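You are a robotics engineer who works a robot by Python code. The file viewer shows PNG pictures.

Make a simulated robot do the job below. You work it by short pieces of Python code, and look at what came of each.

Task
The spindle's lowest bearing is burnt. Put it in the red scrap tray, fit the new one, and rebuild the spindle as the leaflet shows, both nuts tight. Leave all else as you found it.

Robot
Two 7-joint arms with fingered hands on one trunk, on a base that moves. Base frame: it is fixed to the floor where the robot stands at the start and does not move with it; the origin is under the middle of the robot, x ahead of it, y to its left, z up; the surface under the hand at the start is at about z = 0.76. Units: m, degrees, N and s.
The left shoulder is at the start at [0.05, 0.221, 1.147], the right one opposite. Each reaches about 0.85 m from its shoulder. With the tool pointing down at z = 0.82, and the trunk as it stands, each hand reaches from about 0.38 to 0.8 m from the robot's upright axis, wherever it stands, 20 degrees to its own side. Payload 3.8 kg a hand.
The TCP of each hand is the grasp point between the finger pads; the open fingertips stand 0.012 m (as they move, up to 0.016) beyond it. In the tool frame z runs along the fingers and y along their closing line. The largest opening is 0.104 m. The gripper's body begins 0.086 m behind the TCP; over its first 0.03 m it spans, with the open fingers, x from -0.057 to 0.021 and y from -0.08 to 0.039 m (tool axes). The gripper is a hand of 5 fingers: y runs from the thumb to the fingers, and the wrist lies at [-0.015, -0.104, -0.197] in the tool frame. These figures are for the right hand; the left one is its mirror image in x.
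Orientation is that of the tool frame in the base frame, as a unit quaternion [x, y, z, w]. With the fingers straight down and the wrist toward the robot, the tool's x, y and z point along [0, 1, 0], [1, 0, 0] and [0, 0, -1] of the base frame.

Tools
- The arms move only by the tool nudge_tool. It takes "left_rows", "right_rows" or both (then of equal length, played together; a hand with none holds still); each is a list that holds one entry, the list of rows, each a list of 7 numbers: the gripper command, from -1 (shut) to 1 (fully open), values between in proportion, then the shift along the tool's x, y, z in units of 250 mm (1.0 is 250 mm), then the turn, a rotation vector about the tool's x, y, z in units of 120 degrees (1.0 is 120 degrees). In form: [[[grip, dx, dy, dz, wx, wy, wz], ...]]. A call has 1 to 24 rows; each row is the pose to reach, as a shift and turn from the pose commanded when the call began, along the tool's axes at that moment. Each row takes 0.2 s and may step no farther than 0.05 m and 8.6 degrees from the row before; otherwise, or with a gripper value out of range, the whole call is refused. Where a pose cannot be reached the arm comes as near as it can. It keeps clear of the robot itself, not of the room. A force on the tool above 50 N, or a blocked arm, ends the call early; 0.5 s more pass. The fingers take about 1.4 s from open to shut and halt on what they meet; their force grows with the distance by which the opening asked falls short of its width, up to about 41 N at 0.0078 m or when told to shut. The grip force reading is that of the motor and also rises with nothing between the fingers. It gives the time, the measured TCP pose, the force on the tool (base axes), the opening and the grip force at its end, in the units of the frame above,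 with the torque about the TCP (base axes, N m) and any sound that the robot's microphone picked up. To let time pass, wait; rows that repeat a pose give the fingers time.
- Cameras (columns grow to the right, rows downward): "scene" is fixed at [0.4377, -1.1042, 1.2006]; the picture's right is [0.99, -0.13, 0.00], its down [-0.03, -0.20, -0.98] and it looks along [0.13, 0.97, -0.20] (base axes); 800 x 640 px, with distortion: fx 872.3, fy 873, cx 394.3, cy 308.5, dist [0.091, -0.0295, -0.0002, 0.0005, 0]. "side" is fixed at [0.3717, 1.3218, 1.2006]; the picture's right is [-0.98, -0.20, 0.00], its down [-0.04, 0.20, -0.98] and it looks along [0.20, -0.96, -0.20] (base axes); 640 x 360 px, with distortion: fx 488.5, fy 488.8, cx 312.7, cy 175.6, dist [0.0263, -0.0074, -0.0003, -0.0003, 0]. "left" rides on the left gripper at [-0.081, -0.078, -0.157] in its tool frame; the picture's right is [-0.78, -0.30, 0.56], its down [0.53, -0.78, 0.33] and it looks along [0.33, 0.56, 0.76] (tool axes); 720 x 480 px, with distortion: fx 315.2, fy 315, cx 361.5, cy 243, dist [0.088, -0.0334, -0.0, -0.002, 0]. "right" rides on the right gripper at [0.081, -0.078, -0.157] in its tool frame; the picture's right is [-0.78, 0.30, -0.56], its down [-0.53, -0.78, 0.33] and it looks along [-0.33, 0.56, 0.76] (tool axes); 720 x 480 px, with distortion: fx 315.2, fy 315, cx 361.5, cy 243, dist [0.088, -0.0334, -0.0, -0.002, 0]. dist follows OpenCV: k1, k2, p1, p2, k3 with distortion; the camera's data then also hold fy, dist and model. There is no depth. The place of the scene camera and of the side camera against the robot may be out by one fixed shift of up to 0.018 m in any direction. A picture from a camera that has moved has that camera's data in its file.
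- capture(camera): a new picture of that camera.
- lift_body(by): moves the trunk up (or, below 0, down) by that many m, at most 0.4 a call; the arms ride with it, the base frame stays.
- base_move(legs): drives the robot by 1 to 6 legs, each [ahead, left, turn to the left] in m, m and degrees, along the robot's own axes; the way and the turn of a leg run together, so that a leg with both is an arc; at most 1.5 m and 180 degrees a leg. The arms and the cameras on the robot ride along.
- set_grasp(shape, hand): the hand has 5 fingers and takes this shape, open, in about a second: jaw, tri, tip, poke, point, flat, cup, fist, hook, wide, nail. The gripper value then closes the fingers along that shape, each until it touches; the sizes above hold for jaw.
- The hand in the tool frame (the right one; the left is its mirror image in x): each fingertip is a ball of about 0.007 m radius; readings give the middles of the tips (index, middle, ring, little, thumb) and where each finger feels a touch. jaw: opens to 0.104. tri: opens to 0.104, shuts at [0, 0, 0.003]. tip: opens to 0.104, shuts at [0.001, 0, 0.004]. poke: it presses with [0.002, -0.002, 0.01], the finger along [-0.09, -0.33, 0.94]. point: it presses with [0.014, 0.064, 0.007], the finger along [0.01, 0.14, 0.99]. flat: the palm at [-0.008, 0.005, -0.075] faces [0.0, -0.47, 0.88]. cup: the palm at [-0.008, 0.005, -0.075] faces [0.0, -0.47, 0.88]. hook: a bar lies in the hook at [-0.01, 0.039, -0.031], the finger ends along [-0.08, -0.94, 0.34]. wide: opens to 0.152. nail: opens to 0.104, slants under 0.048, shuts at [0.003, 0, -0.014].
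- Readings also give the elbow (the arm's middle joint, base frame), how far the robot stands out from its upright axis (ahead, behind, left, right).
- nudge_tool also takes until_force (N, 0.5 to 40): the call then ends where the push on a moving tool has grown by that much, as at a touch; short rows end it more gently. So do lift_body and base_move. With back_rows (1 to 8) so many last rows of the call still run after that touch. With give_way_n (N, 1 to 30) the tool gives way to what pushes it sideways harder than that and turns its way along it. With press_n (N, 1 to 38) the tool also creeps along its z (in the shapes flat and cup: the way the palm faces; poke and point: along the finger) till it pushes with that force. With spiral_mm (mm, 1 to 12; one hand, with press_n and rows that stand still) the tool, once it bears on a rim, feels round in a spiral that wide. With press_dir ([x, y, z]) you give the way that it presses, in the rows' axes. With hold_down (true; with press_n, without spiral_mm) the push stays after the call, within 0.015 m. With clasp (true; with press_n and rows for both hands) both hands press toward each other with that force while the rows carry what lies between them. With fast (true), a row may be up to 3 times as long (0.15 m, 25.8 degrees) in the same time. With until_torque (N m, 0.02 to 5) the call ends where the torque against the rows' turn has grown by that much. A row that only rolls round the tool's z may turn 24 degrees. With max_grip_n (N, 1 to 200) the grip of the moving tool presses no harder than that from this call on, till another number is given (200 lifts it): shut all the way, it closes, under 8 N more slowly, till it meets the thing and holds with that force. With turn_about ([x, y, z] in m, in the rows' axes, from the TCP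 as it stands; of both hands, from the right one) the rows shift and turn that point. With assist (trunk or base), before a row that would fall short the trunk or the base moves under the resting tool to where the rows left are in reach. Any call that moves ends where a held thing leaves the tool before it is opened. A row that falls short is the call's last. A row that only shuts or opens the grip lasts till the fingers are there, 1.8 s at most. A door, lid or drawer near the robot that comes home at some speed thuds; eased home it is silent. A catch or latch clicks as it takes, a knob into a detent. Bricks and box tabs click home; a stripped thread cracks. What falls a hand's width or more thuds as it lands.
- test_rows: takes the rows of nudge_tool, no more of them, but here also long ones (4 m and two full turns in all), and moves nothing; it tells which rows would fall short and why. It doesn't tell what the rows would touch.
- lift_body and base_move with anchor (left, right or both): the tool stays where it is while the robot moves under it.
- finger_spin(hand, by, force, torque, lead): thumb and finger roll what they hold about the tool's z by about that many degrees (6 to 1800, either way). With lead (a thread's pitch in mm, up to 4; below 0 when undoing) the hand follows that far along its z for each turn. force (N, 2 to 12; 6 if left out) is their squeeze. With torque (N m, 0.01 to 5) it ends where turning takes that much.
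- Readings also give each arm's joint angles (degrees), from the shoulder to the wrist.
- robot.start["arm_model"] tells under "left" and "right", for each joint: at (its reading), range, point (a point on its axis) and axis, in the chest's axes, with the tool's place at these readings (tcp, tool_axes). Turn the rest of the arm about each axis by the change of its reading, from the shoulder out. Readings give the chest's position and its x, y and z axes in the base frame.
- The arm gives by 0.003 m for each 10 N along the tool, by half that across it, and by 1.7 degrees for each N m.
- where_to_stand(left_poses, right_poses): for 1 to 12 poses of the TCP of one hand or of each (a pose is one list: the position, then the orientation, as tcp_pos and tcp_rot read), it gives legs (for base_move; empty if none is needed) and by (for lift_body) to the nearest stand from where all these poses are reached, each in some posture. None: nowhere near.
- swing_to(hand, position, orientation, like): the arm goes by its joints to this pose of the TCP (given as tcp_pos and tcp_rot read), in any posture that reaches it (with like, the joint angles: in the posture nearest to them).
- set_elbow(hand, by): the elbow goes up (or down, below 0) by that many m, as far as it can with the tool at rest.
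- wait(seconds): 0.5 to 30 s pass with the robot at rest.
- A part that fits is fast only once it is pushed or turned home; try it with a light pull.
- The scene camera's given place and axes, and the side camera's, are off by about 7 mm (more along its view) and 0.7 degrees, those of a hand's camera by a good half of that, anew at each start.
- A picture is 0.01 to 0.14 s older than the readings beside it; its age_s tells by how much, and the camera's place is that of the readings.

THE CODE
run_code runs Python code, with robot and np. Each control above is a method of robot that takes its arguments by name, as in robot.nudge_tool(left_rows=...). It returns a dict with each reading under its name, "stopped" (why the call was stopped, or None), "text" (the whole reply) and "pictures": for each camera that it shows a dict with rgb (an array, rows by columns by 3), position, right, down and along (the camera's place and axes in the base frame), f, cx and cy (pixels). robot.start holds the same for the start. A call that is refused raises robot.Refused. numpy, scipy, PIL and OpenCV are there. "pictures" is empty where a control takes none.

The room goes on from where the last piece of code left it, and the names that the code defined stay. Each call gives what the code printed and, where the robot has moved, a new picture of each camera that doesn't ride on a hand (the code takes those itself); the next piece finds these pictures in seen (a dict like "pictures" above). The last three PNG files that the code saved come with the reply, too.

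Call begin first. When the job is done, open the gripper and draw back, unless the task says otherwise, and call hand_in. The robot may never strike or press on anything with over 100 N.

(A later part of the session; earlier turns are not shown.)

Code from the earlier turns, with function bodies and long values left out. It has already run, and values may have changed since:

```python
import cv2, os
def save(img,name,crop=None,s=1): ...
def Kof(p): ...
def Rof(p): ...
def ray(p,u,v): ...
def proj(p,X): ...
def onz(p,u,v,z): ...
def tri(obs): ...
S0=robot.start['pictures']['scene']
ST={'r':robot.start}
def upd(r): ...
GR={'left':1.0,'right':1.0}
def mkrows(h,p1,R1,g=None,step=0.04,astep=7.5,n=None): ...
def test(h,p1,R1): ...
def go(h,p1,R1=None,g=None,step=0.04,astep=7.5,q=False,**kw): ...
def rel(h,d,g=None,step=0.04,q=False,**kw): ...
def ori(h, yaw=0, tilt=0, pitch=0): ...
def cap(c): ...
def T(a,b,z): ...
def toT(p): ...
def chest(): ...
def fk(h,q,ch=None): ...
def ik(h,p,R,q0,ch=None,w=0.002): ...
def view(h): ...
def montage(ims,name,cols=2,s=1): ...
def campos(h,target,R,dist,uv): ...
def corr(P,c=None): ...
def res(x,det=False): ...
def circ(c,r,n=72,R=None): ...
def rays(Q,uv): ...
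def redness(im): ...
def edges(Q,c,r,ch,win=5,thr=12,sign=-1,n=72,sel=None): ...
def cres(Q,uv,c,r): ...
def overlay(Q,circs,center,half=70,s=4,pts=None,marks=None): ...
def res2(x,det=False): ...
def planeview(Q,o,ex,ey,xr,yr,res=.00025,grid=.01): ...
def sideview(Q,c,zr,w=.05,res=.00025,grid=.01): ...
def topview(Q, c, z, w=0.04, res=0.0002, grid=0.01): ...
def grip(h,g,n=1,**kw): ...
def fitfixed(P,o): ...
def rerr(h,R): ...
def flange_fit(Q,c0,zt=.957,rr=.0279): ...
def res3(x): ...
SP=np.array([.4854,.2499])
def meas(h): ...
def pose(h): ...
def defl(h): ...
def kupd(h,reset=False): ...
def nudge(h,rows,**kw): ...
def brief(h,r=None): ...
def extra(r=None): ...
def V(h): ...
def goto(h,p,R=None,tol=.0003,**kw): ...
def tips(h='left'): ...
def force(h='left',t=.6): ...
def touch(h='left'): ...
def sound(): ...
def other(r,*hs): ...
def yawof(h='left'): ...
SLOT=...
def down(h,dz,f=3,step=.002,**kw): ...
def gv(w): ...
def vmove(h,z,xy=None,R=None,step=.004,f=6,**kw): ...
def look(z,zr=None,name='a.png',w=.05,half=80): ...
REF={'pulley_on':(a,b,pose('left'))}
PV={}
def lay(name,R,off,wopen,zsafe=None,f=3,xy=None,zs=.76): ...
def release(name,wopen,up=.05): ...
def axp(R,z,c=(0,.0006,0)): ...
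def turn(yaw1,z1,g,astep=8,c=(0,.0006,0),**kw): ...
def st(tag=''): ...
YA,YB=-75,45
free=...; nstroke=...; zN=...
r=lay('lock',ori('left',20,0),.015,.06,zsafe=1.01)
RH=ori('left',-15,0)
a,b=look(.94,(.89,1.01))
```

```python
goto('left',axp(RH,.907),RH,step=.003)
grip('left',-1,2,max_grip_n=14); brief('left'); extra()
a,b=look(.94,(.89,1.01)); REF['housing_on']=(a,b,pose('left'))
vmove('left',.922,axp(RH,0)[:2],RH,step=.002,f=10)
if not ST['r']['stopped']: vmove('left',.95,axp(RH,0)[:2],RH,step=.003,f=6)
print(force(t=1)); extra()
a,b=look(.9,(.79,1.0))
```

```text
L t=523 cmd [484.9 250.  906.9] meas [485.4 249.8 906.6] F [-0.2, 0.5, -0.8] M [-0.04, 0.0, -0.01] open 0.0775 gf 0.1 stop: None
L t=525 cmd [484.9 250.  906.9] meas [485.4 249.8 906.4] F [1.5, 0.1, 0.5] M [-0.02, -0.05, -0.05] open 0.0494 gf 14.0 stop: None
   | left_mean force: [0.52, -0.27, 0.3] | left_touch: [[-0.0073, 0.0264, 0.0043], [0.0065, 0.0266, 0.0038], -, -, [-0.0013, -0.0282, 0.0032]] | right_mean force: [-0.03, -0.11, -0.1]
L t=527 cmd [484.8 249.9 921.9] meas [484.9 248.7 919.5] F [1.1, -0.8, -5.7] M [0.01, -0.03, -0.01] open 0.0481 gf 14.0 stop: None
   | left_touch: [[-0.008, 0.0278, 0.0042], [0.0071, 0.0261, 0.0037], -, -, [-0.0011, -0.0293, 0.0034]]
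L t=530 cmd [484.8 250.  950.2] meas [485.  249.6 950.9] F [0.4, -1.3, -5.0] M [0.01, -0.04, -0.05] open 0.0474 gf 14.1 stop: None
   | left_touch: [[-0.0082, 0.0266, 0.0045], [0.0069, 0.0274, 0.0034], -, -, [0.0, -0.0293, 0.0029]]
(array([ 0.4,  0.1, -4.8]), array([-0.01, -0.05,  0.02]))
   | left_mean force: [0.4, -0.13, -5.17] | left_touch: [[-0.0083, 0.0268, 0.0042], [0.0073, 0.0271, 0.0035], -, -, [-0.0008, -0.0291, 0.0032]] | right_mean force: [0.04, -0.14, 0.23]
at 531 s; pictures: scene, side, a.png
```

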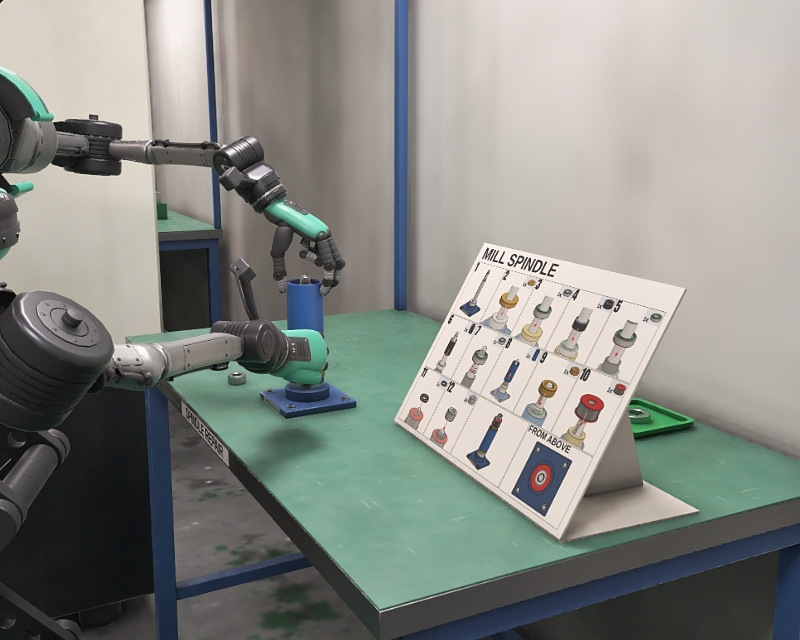

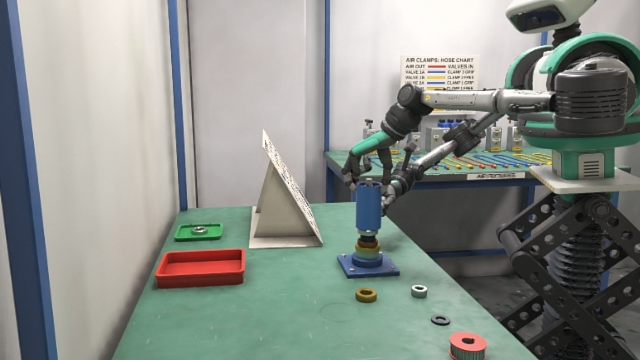

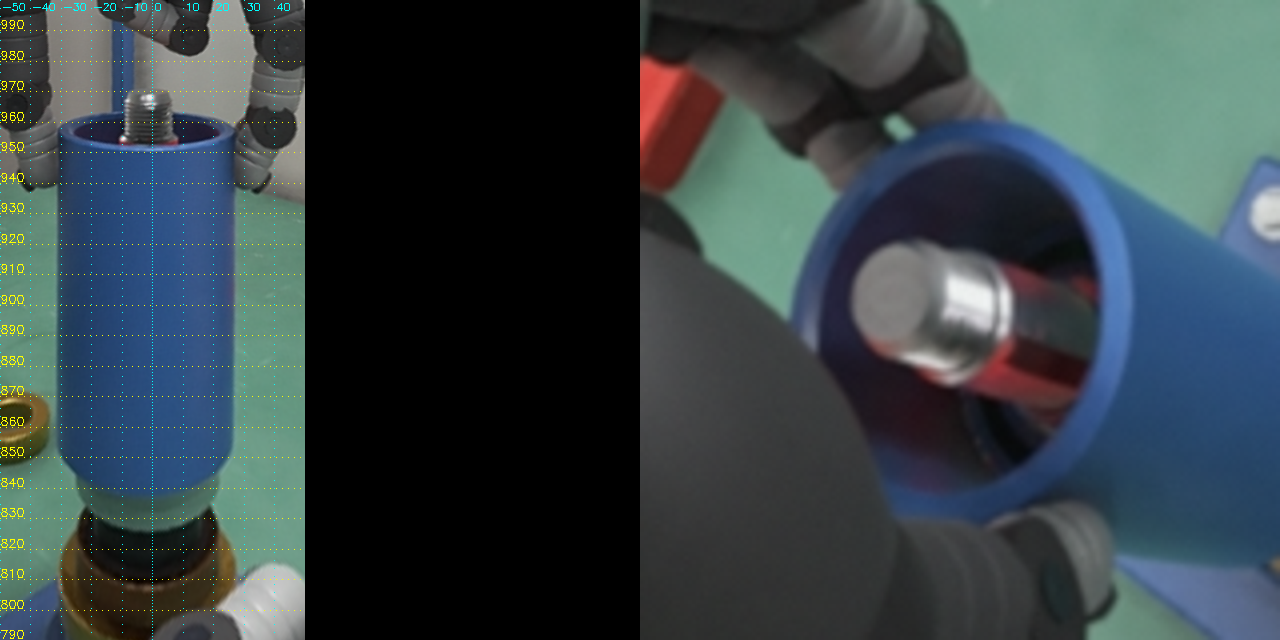

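```python
vmove('left',1.012,axp(RH,0)[:2],RH,step=.004,f=5,max_grip_n=17)
a0,b0=look(.9,(.79,1.02),'b.png')
if not ST['r']['stopped']: vmove('left',1.085,axp(RH,0)[:2],RH,step=.004,f=5)
print(force(t=1)); extra()
a,b=look(.9,(.79,1.02)); REF['housing_up']=(a,b,pose('left'))
montage([sideview(b,SP,(.78,1.02),.05,.00025),sideview(V('side'),SP,(.78,1.02),.05,.00025),sideview(V('scene'),SP,(.78,1.02),.05,.00025)],'c.png',3)
```

```text
L t=534 cmd [ 485.   250.1 1012.3] meas [ 486.3  250.5 1013.5] F [0.2, 0.7, -5.2] M [-0.01, -0.02, -0.03] open 0.0464 gf 17.4 stop: None
   | left_touch: [[-0.0076, 0.0272, 0.0041], [0.0073, 0.0277, 0.0041], -, -, [-0.0004, -0.0277, 0.0028]]
L t=538 cmd [ 484.9  249.9 1085.2] meas [ 485.7  248.6 1085.1] F [0.1, -0.6, -4.7] M [0.0, 0.0, 0.0] open 0.0464 gf 17.3 stop: None
   | left_touch: [[-0.0078, 0.0273, 0.0039], [0.007, 0.0263, 0.0041], -, -, [-0.0004, -0.0288, 0.0029]]
(array([ 0. ,  0.2, -5.2]), array([0.  , 0.01, 0.  ]))
   | left_mean force: [-0.15, -0.29, -5.13] | left_touch: [[-0.0086, 0.0269, 0.0037], [0.0074, 0.0257, 0.0042], -, -, [-0.0012, -0.0288, 0.003]] | right_mean force: [-0.23, -0.05, 0.04]
at 540 s; pictures: scene, side, b.png, a.png, c.png
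```

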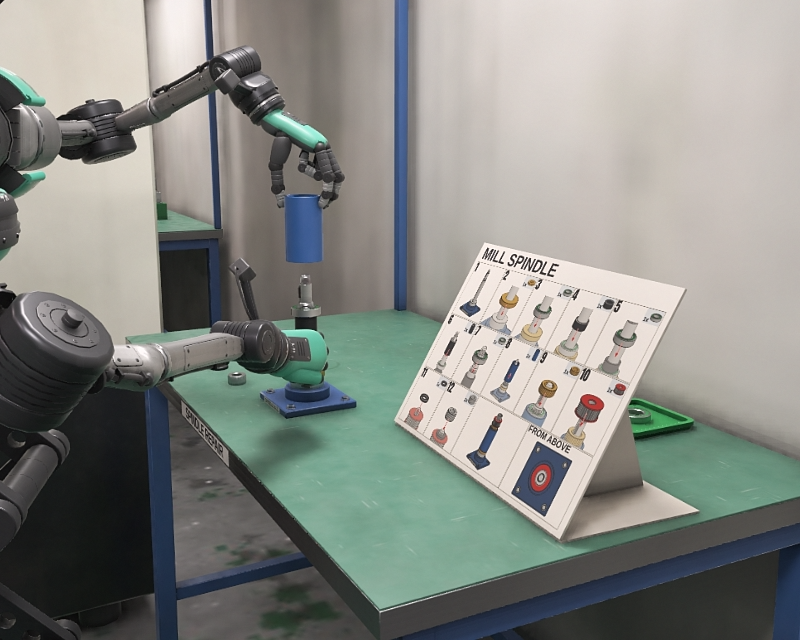

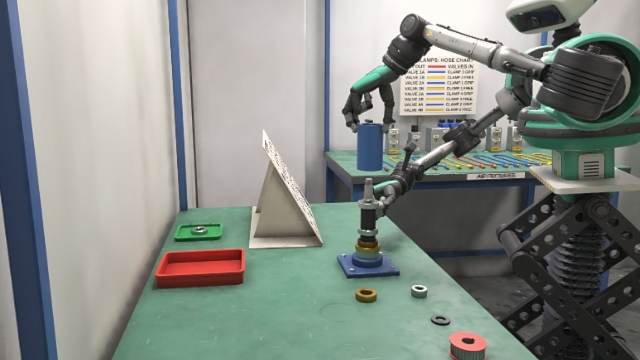

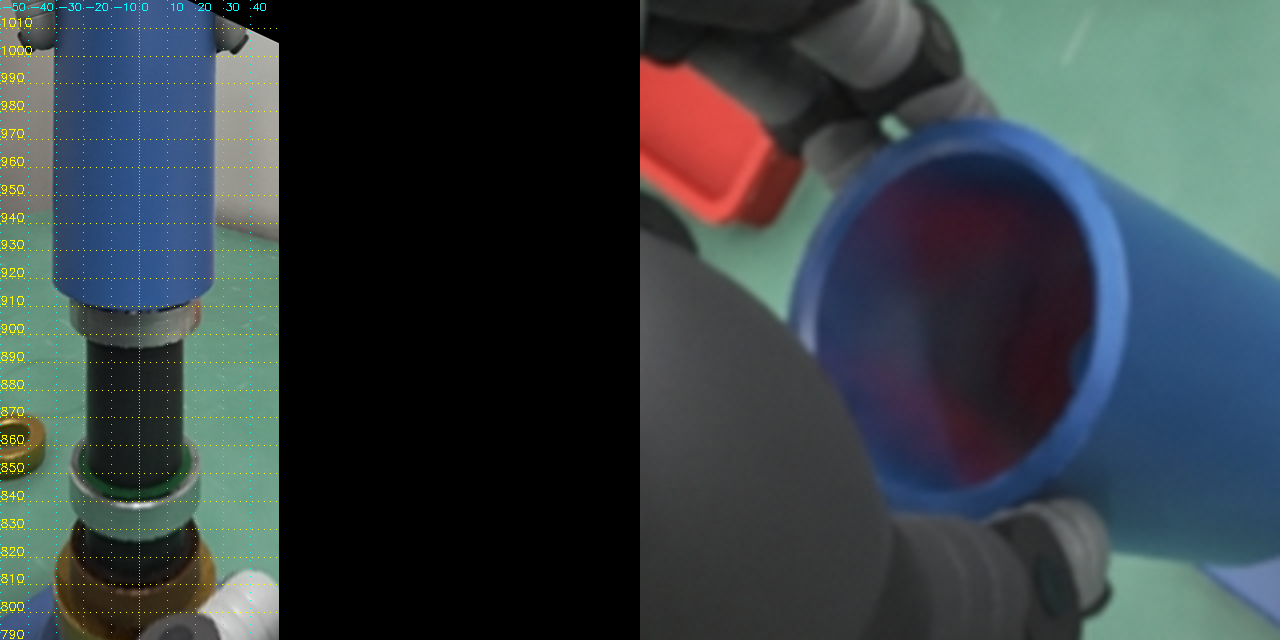

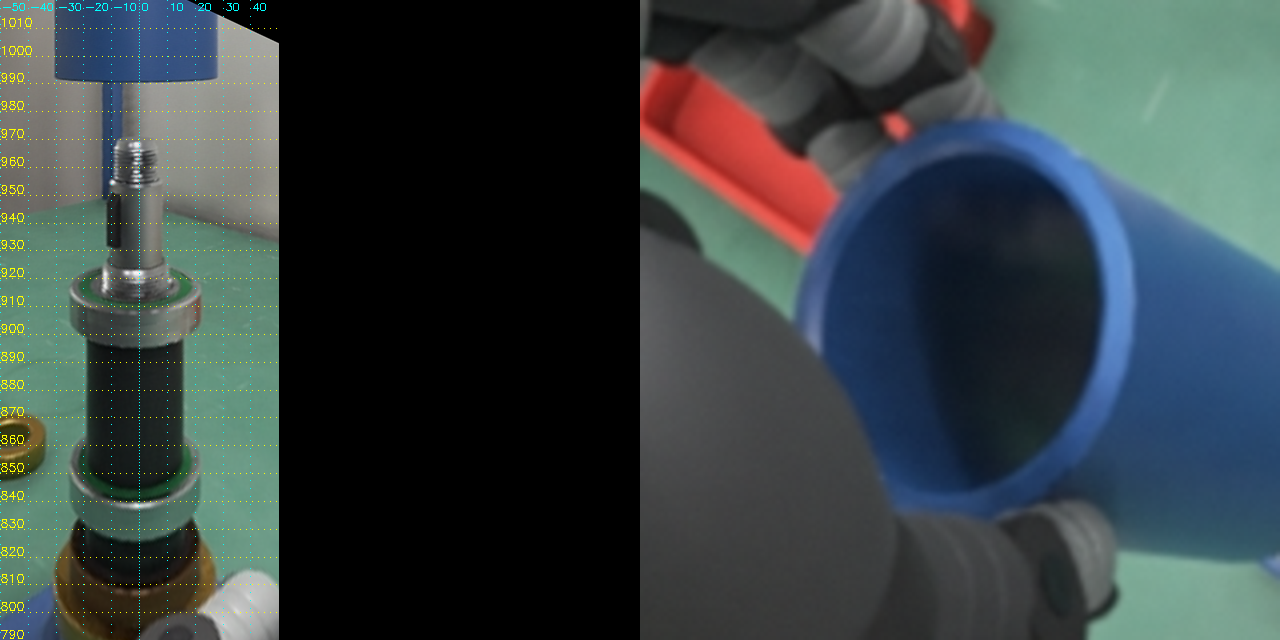

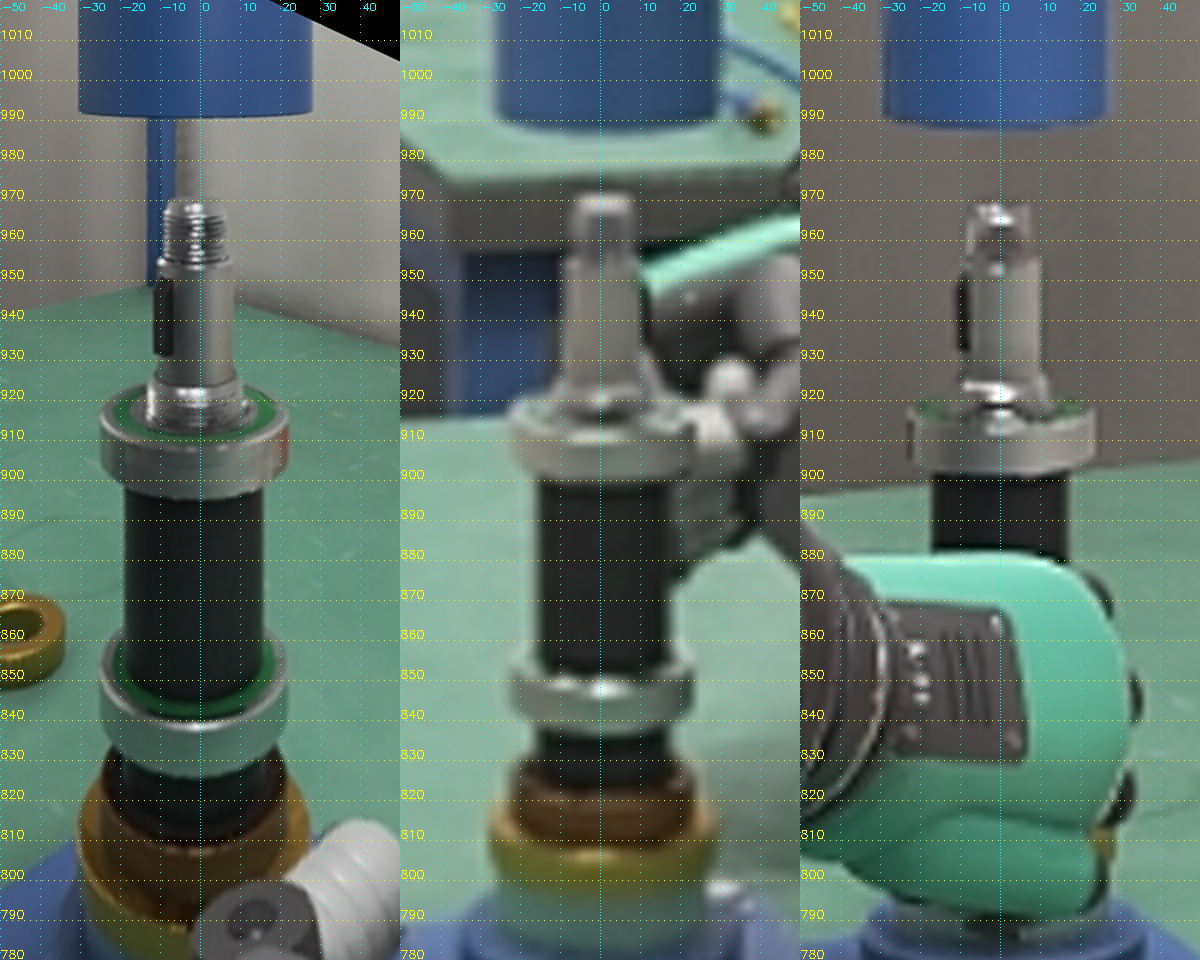

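```python
Sc=corr(S0); print(toT(onz(Sc,126,337,.76)),toT(onz(Sc,381,610,.76)),toT(onz(Sc,405,309,.76)))
SLOT['housing']=(.17,1.11); SLOT['long']=(.25,.98)
R=ori('left',25,0); p=T(*SLOT['housing'],0)
go('left',p+[0,0,1.06],R,step=.02,astep=4)
a=V('left'); im=a['rgb'].copy()
for u in proj(a,circ(p+[0,0,.76],.03,24)): cv2.circle(im,(int(u[0]),int(u[1])),1,(255,255,0),-1)
save(im,'a.png',None,1.5)
```

```text
[0.0112 1.1704 0.76  ] [ 0.0054 -0.0064  0.76  ] [0.6675 1.1601 0.76  ]
L t=547 cmd [ 301.8  735.7 1060.2] meas [ 302.1  736.7 1059.1] F [-0.2, 0.9, -4.8] M [0.02, -0.03, -0.02] open 0.0464 gf 16.9 stop: None
   | left_touch: [[-0.0078, 0.0271, 0.0037], [0.0078, 0.026, 0.0044], -, -, [-0.001, -0.0288, 0.0028]]
at 547 s; pictures: scene, side, a.png
```

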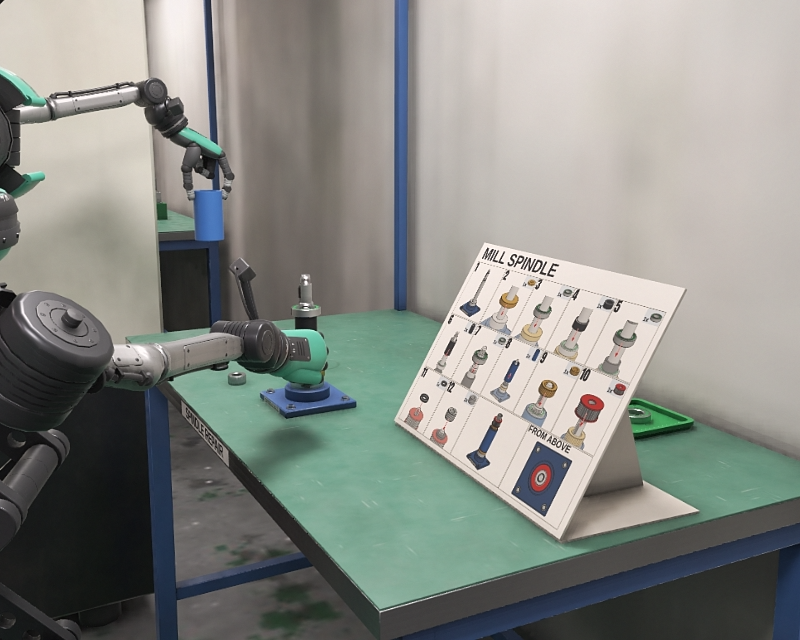

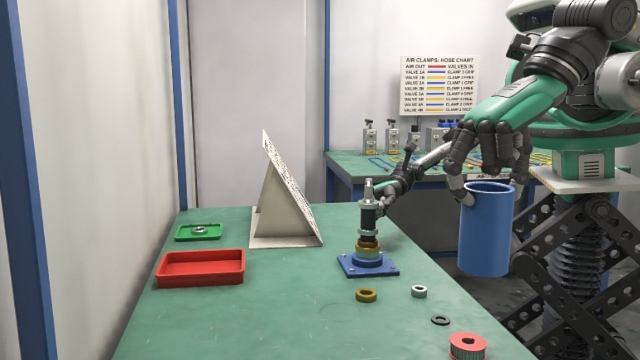

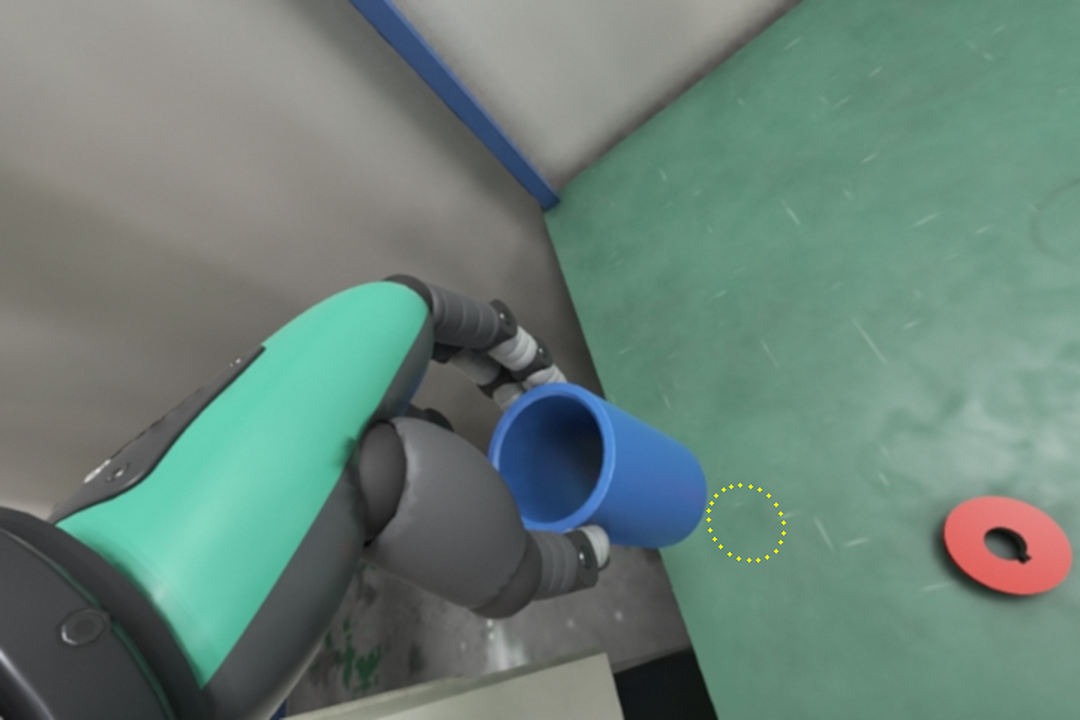

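```python
SLOT['housing']=(.16,1.085)
r=lay('housing',ori('left',25,0),.094,.078,f=7)
print(force())
assert r['stopped'] and abs(pose('left')[0][2]-.853)<.005
release('housing',.078)
go('left',pose('left')[0]*[1,1,0]+[0,0,1.03],None,g=gv(.068),q=True)
go('left',axp(RH,1.02),RH,q=True)
goto('left',axp(RH,.945),RH,step=.015)
vmove('left',.914,axp(RH,0)[:2],RH,f=3)
grip('left',-1,2,max_grip_n=8); brief('left'); extra()
a,b=look(.94,(.88,1.0)); REF['b3_on']=(a,b,pose('left'))
montage([PV['housing']['rgb']],'b.png',1)
```

```text
L t=551 cmd [300.7 708.  864.2] meas [300.7 707.  863.1] F [0.2, 0.2, -5.6] M [0.02, 0.03, 0.02] open 0.0462 gf 17.1 stop: None
   | left_touch: [[-0.008, 0.0274, 0.0044], [0.0069, 0.0258, 0.0043], -, -, [0.0004, -0.0289, 0.0026]]
L t=554 cmd [300.6 709.9 852.9] meas [300.6 709.8 852. ] F [-0.1, -0.4, -2.9] M [-0.06, -0.01, -0.01] open 0.0467 gf 16.8 stop: stopped in row 15 (left hand): the force on the tool changed by as much as was asked; the commanded pose now lies on the row's line, as far along as the tool got
   | left_touch: [[-0.0082, 0.0275, 0.0043], [0.0072, 0.0261, 0.0042], -, -, [-0.0006, -0.0299, 0.0036]] | stopped in row 15 (left hand): the force on the tool changed by as much as was asked; the commanded pose now lies on the row's line, as far along as the tool got
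(array([-0.5, -0.5, -2. ]), array([-0.01, -0.01,  0.  ]))
L t=558 cmd [300.1 709.1 902.3] meas [299.3 708.2 902.4] F [-0.9, -0.6, -0.5] M [-0.05, -0.01, 0.0] open 0.0801 gf 0.0 stop: None
L t=566 cmd [484.5 250.1 944.9] meas [483.6 250.4 944.5] F [1.1, 0.5, 0.7] M [0.0, 0.0, 0.0] open 0.0675 gf 0.1 stop: None
L t=568 cmd [484.5 250.  914.2] meas [483.2 249.7 914.9] F [0.1, -0.7, -0.2] M [-0.03, 0.01, 0.0] open 0.0675 gf 0.0 stop: None
L t=570 cmd [484.4 250.1 914.3] meas [484.2 250.7 915. ] F [2.3, -1.7, 0.5] M [0.05, -0.01, 0.0] open 0.0399 gf 8.5 stop: None
   | left_mean force: [1.08, -0.34, -0.02] | left_touch: [[-0.007, 0.0223, 0.0037], [0.0079, 0.022, 0.0042], -, -, [0.0011, -0.0224, 0.0031]] | right_mean force: [0.02, -0.11, -0.01]
at 570 s; pictures: scene, side, a.png, b.png
```

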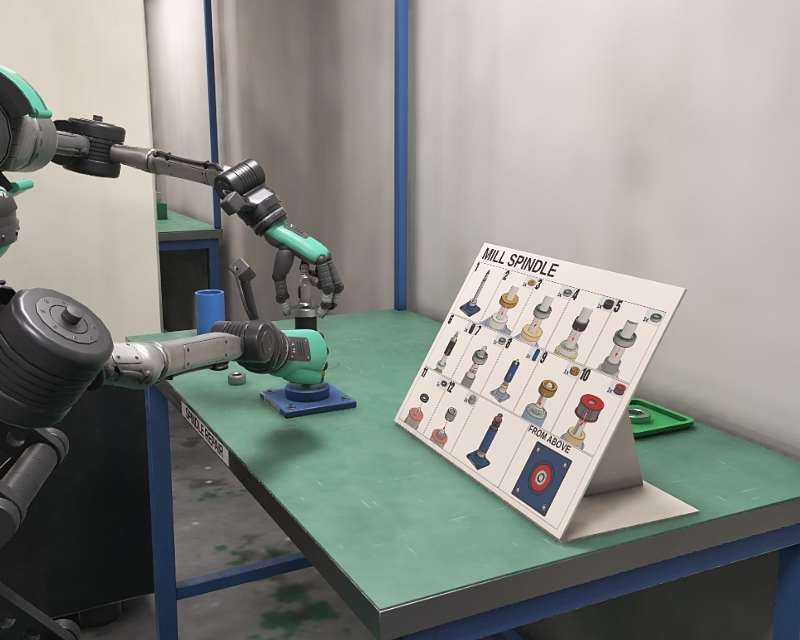

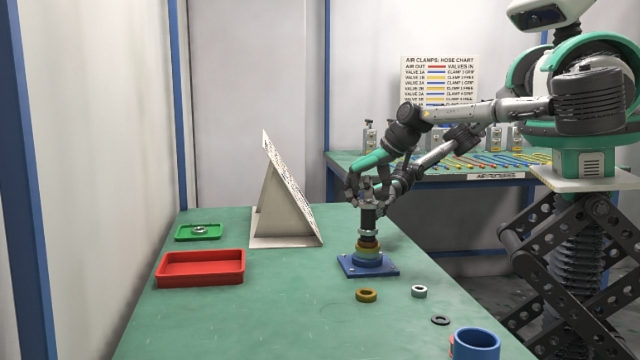

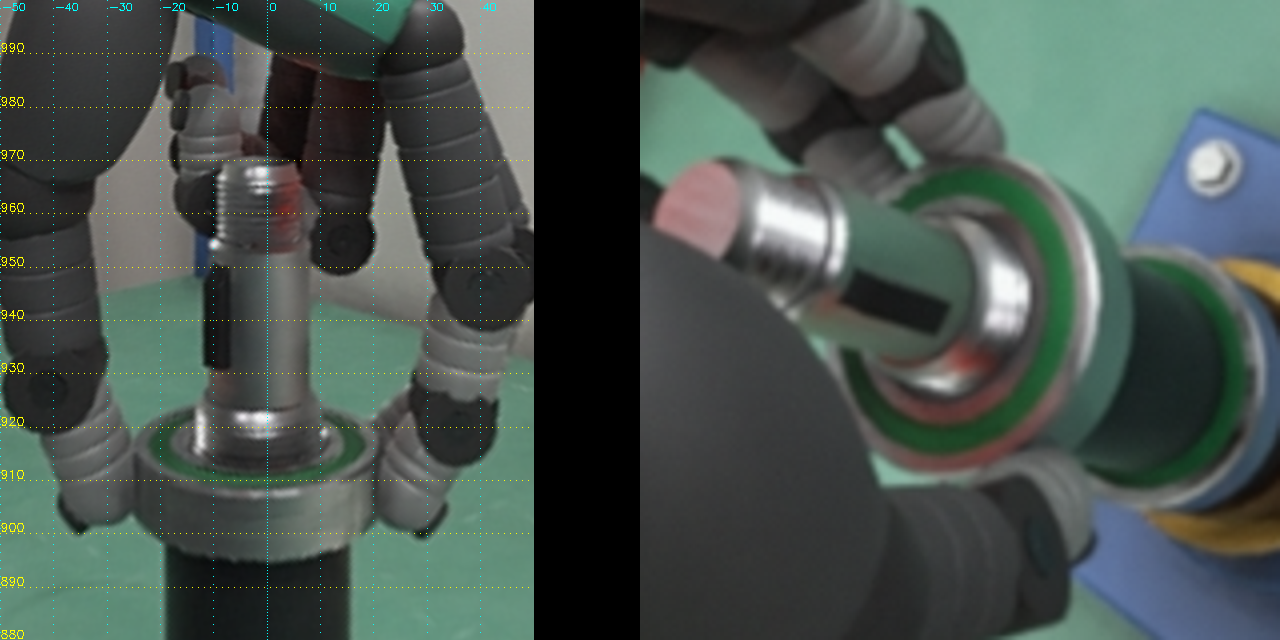

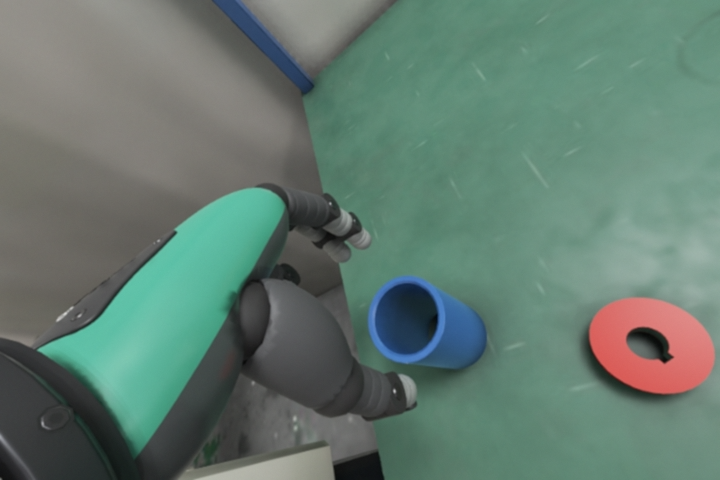

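```python
vmove('left',.94,axp(RH,0)[:2],RH,step=.002,f=5)
if not ST['r']['stopped']: vmove('left',.995,axp(RH,0)[:2],RH,step=.003,f=5)
assert not ST['r']['stopped']
print(force(t=1)); extra()
a,b=look(.96,(.89,1.01)); REF['b3_up']=(a,b,pose('left'))
go('left',[.53,.29,1.04],None,step=.015,q=True)
b=V('right'); save(overlay(b,[],pose('left')[0],50,6),'b.png')
```

```text
L t=573 cmd [484.8 250.3 940. ] meas [484.9 251.7 940. ] F [0.4, -0.4, -1.0] M [-0.01, -0.03, -0.02] open 0.0401 gf 7.8 stop: None
   | left_touch: [[-0.0074, 0.0213, 0.0044], [0.0095, 0.0218, 0.0038], -, -, [0.0002, -0.0227, 0.0024]]
L t=577 cmd [484.8 250.  995.1] meas [484.4 249.7 995.5] F [-0.3, -0.3, -1.1] M [-0.01, 0.0, 0.0] open 0.0405 gf 8.0 stop: None
   | left_touch: [[-0.0075, 0.0221, 0.004], [0.0089, 0.0215, 0.0044], -, -, [0.0014, -0.0235, 0.0034]]
(array([-0.3, -0.2, -0.4]), array([-0.01,  0.01,  0.03]))
   | left_mean force: [0.09, 0.18, -0.87] | left_touch: [[-0.0068, 0.0229, 0.0038], [0.0091, 0.0223, 0.0045], -, -, [0.0, -0.0226, 0.0035]] | right_mean force: [0.33, 0.38, -0.14]
at 580 s; pictures: scene, side, a.png, b.png
```

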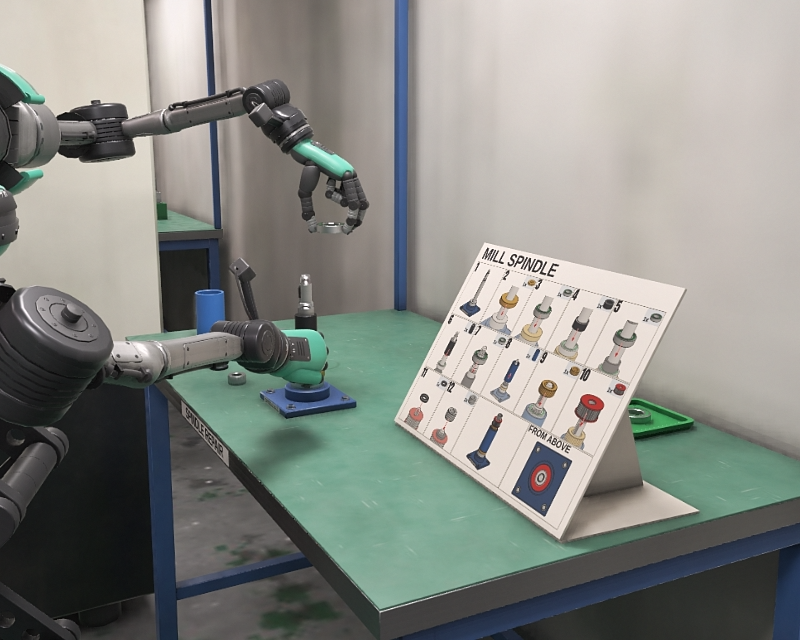

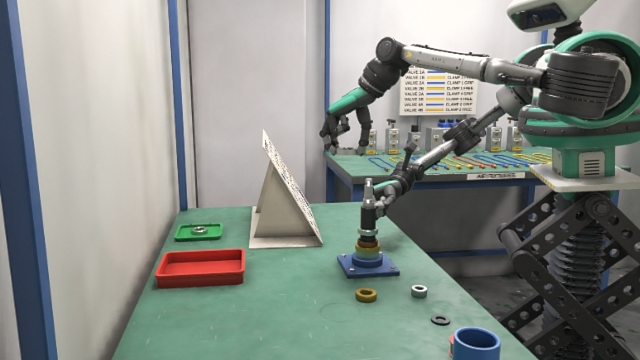

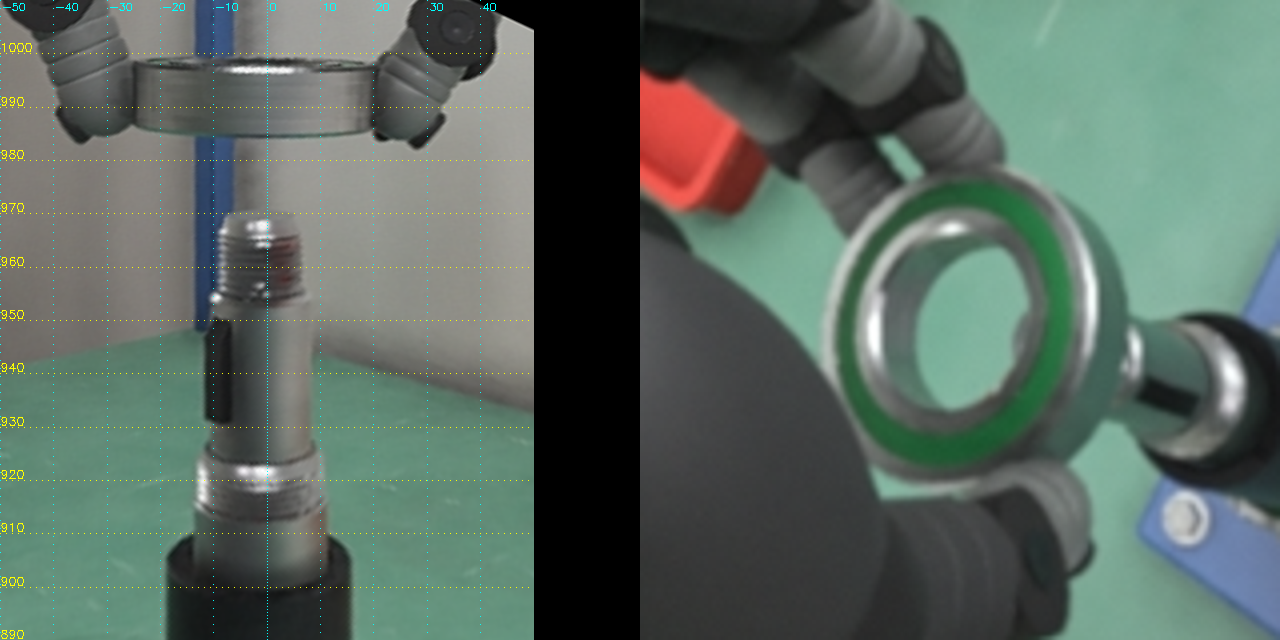

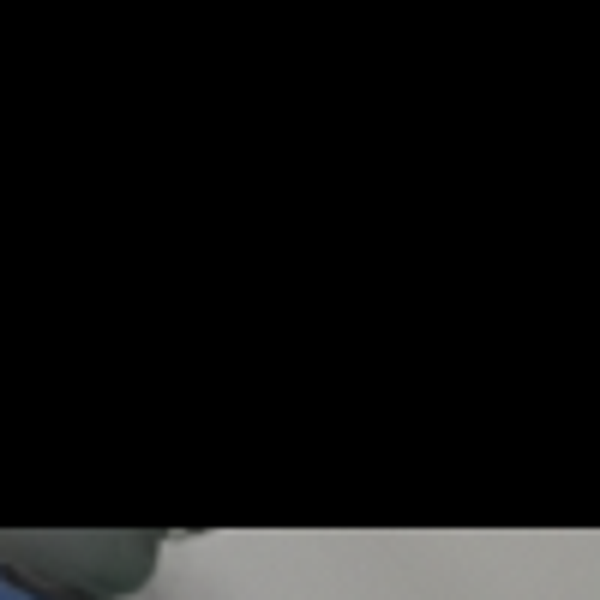

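```python
r=lay('b3',ori('left',15,0),.011,.066)
assert r['stopped'] and abs(pose('left')[0][2]-.771)<.005
release('b3',.066)
go('left',pose('left')[0]*[1,1,0]+[0,0,1.02],None,g=gv(.056),q=True)
go('left',axp(RH,1.02),RH,q=True)
goto('left',axp(RH,.93),RH,step=.015)
vmove('left',.902,axp(RH,0)[:2],RH,step=.002,f=3)
a,b=look(.94,(.88,1.0))
```

```text
L t=586 cmd [430.9 526.7 780.9] meas [431.6 526.3 780.7] F [0.3, -0.6, -0.8] M [0.01, -0.01, -0.01] open 0.0395 gf 7.9 stop: None
   | left_touch: [[-0.0074, 0.0213, 0.0044], [0.0075, 0.0213, 0.004], -, -, [0.0003, -0.0229, 0.0027]]
L t=589 cmd [430.4 527.  772.3] meas [430.4 527.  772.3] F [-0.3, 0.3, -1.0] M [-0.02, 0.0, 0.0] open 0.04 gf 8.5 stop: stopped in row 13 (left hand): the force on the tool changed by as much as was asked; the commanded pose now lies on the row's line, as far along as the tool got
   | left_touch: [[-0.007, 0.021, 0.0038], [0.0082, 0.0213, 0.0051], -, -, [0.0013, -0.0235, 0.003]] | stopped in row 13 (left hand): the force on the tool changed by as much as was asked; the commanded pose now lies on the row's line, as far along as the tool got
L t=592 cmd [430.7 526.7 821.4] meas [430.8 527.2 821.3] F [-0.2, 0.5, -0.5] M [-0.04, -0.02, 0.0] open 0.0648 gf 0.2 stop: None
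L t=598 cmd [485.  250.  930.2] meas [485.6 249.9 931. ] F [-0.8, -0.1, 0.2] M [-0.03, 0.0, 0.01] open 0.055 gf 0.2 stop: None
L t=602 cmd [484.9 250.1 902. ] meas [485.3 250.2 901.9] F [0.4, 0.9, 0.4] M [0.02, -0.03, 0.01] open 0.055 gf 0.2 stop: None
at 602 s; pictures: scene, side, a.png
```

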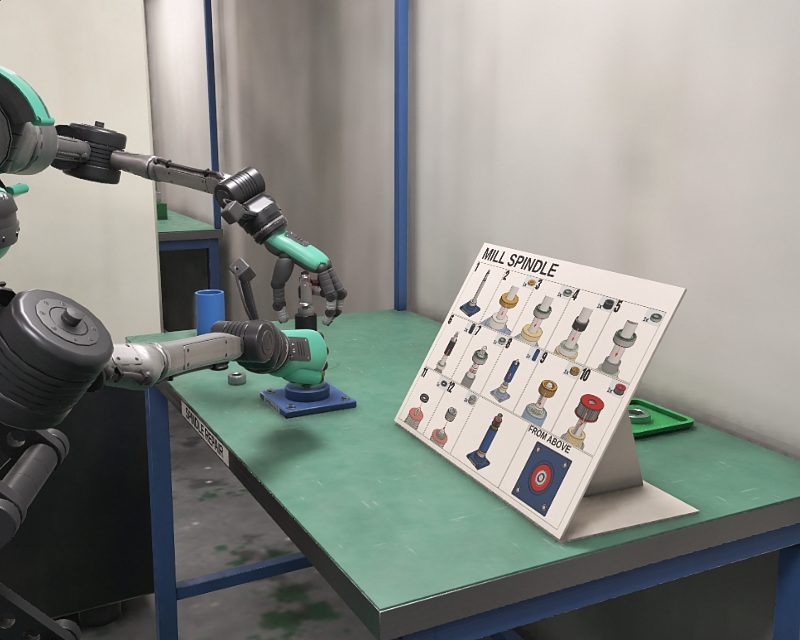

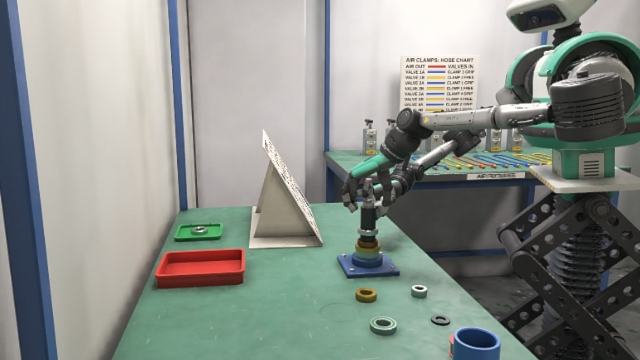

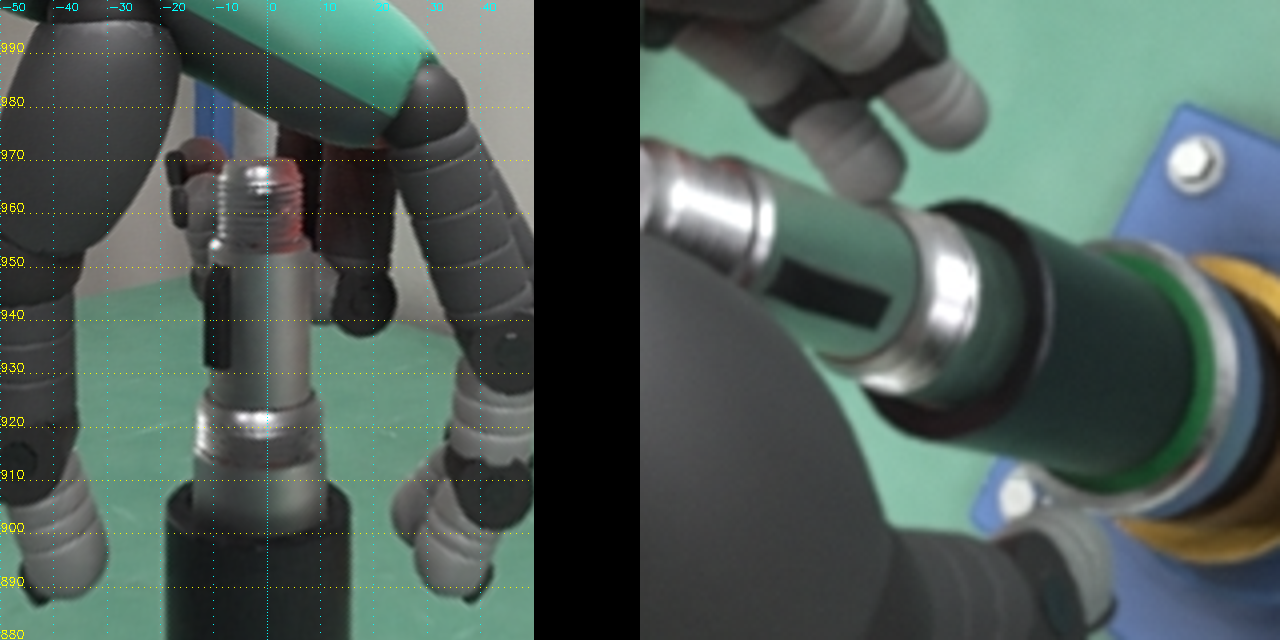

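```python
grip('left',-1,2,max_grip_n=8); brief('left'); extra()
REF['long_on']=(V('left'),V('right'),pose('left'))
vmove('left',.935,axp(RH,0)[:2],RH,step=.002,f=5)
if not ST['r']['stopped']: vmove('left',.975,axp(RH,0)[:2],RH,step=.003,f=5)
if not ST['r']['stopped']: vmove('left',1.03,axp(RH,0)[:2],RH,step=.004,f=5)
print(force(t=1)); extra()
a,b=look(.96,(.89,1.02)); REF['long_up']=(a,b,pose('left'))
```

```text
L t=604 cmd [485.  250.1 902. ] meas [485.5 249.9 902.2] F [1.0, 0.1, -0.2] M [0.0, -0.01, 0.01] open 0.0292 gf 6.7 stop: None
   | left_mean force: [0.23, -0.01, 0.06] | left_touch: [[-0.007, 0.016, 0.0041], [0.0072, 0.016, 0.0027], -, -, [-0.0003, -0.0168, 0.0023]] | right_mean force: [0.09, 0.1, 0.07]
L t=608 cmd [485.1 250.2 935. ] meas [486.6 251.4 934.4] F [-1.2, -0.3, -2.4] M [0.02, 0.03, 0.0] open 0.0276 gf 8.0 stop: None
   | left_touch: [[-0.008, 0.0159, 0.004], [0.0054, 0.015, 0.0025], -, -, [-0.0008, -0.0168, 0.0031]]
L t=611 cmd [484.7 250.2 974.9] meas [483.7 251.2 974.6] F [-0.2, 0.5, -2.2] M [0.0, -0.03, 0.01] open 0.0297 gf 8.4 stop: None
   | left_touch: [[-0.0062, 0.0162, 0.0039], [0.0074, 0.0152, 0.0025], -, -, [-0.0004, -0.0166, 0.0021]]
L t=614 cmd [ 485.1  250.3 1030.1] meas [ 486.6  251.7 1030.7] F [-0.2, 0.3, -2.2] M [-0.02, 0.0, 0.01] open 0.0297 gf 8.3 stop: None
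   | left_touch: [[-0.0059, 0.016, 0.0039], [0.0059, 0.0149, 0.0032], -, -, [-0.001, -0.017, 0.002]]
(array([ 0. ,  0.2, -2.3]), array([ 0.01,  0.  , -0.01]))
   | left_mean force: [0.18, -0.21, -1.2] | left_touch: [[-0.0065, 0.016, 0.0037], [0.0059, 0.0147, 0.003], -, -, [-0.0005, -0.0182, 0.0015]] | right_mean force: [0.04, 0.13, 0.13]
at 615 s; pictures: scene, side, a.png
```

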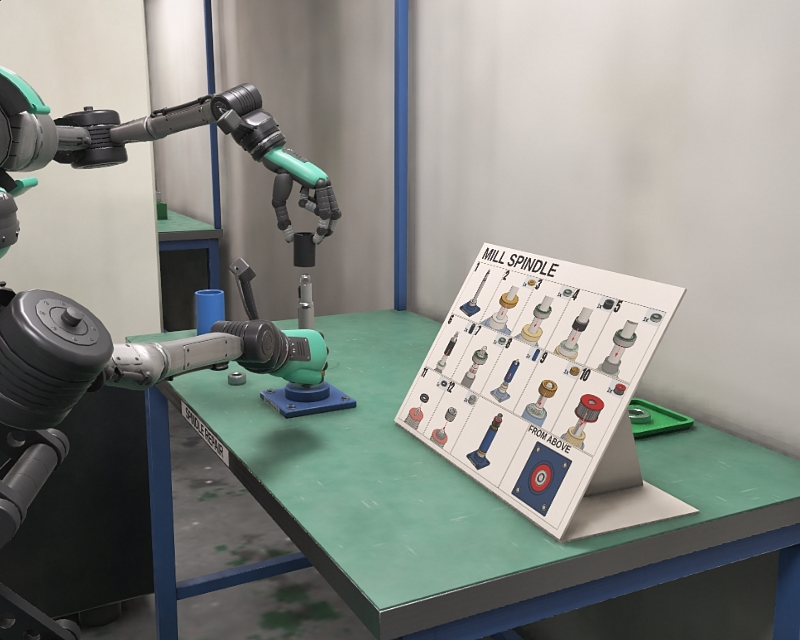

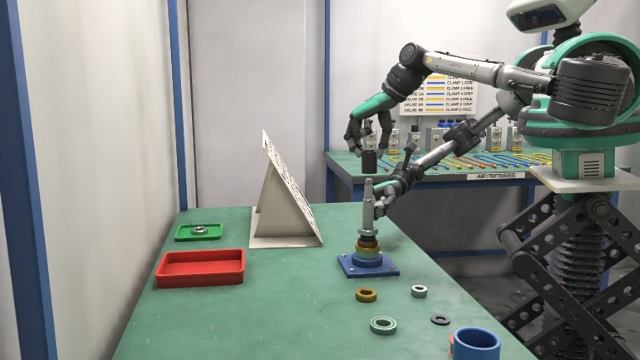

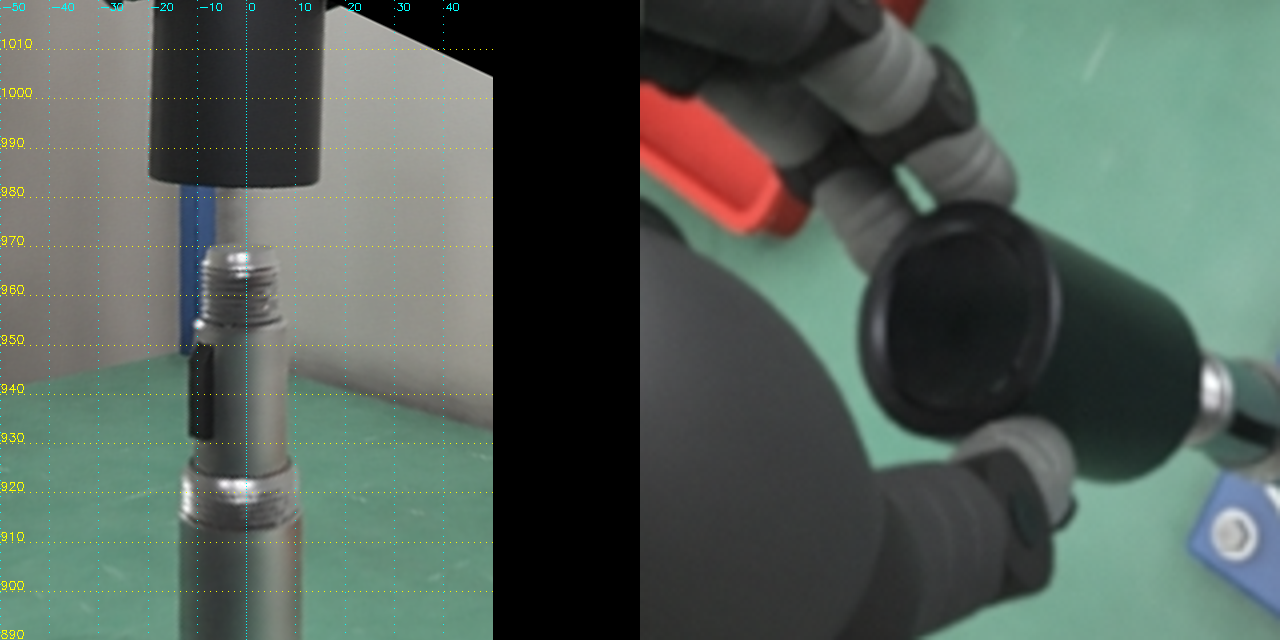

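```python
r=lay('long',ori('left',20,0),.048,.056,zsafe=1.04)
assert r['stopped'] and abs(pose('left')[0][2]-.807)<.005
release('long',.056)
go('left',pose('left')[0]*[1,1,0]+[0,0,1.02],None,q=True)
other(robot.set_grasp(shape='tip',hand='left')); GR['left']=1
RT=ori('left',-15,35); CT=np.array([0,-.0004,.0035])
def tp(R,c): return np.array(c,float)-R.apply(CT)
go('left',tp(RT,[*SP,1.02]),RT,g=gv(.068),step=.025,astep=5)
print(ST['r']['left_joint angles'],ST['r']['left_elbow'])
print(test('left',tp(RT,[*SP,.82]),RT))
goto('left',tp(RT,[*SP,.96]),RT,step=.01,until_force=3)
vmove('left',tp(RT,[*SP,.92])[2],tp(RT,[*SP,.92])[:2],RT,step=.003,f=2)
a,b=look(.94,(.88,1.0))
save(sideview(V('side'),SP,(.80,1.1),.15,.0005,None),'b.png')
```

```text
L t=623 cmd [421.2 640.6 818. ] meas [421.2 641.2 818.1] F [0.3, -0.1, -1.5] M [-0.02, 0.01, -0.01] open 0.0293 gf 8.0 stop: None
   | left_touch: [[-0.0069, 0.0157, 0.0041], [0.006, 0.0152, 0.0032], -, -, [-0.0001, -0.0173, 0.0037]]
L t=626 cmd [422.1 639.8 807. ] meas [422.1 639.8 807. ] F [0.2, -0.4, -0.7] M [-0.02, -0.01, -0.02] open 0.0297 gf 8.1 stop: stopped in row 15 (left hand): the force on the tool changed by as much as was asked; the commanded pose now lies on the row's line, as far along as the tool got
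   | left_touch: [[-0.0062, 0.016, 0.0044], [0.0057, 0.015, 0.003], -, -, [0.0006, -0.0183, 0.0027]] | stopped in row 15 (left hand): the force on the tool changed by as much as was asked; the commanded pose now lies on the row's line, as far along as the tool got
L t=630 cmd [421.3 640.1 856.4] meas [419.6 640.6 855.7] F [0.5, -0.4, -0.8] M [0.03, -0.03, 0.0] open 0.0554 gf 0.0 stop: None
L t=636 cmd [ 486.8  253.3 1023.6] meas [ 486.9  253.5 1023.7] F [-0.1, 0.1, 0.2] M [-0.02, 0.01, -0.02] open 0.0684 gf 0.1 stop: None
[72.7, 82.6, -65.3, 107.2, 115.2, -50.0, 11.2] [0.1057, 0.5072, 1.1676]
every row is in reach
left fingertips at the last pose, as now bent (base frame): [[0.526, 0.238, 0.819], [0.492, 0.285, 0.856], [0.494, 0.302, 0.854], [0.497, 0.316, 0.852], [0.446, 0.26, 0.82]]
L t=640 cmd [486.3 251.9 962.9] meas [486.2 252.5 962.8] F [0.6, -0.1, 0.2] M [0.02, -0.04, 0.01] open 0.0684 gf 0.0 stop: None
L t=643 cmd [486.7 251.6 923.2] meas [488.  250.9 924.6] F [-0.2, 1.1, 0.5] M [0.06, 0.02, 0.0] open 0.0684 gf 0.0 stop: None
at 643 s; pictures: scene, side, a.png, b.png
```

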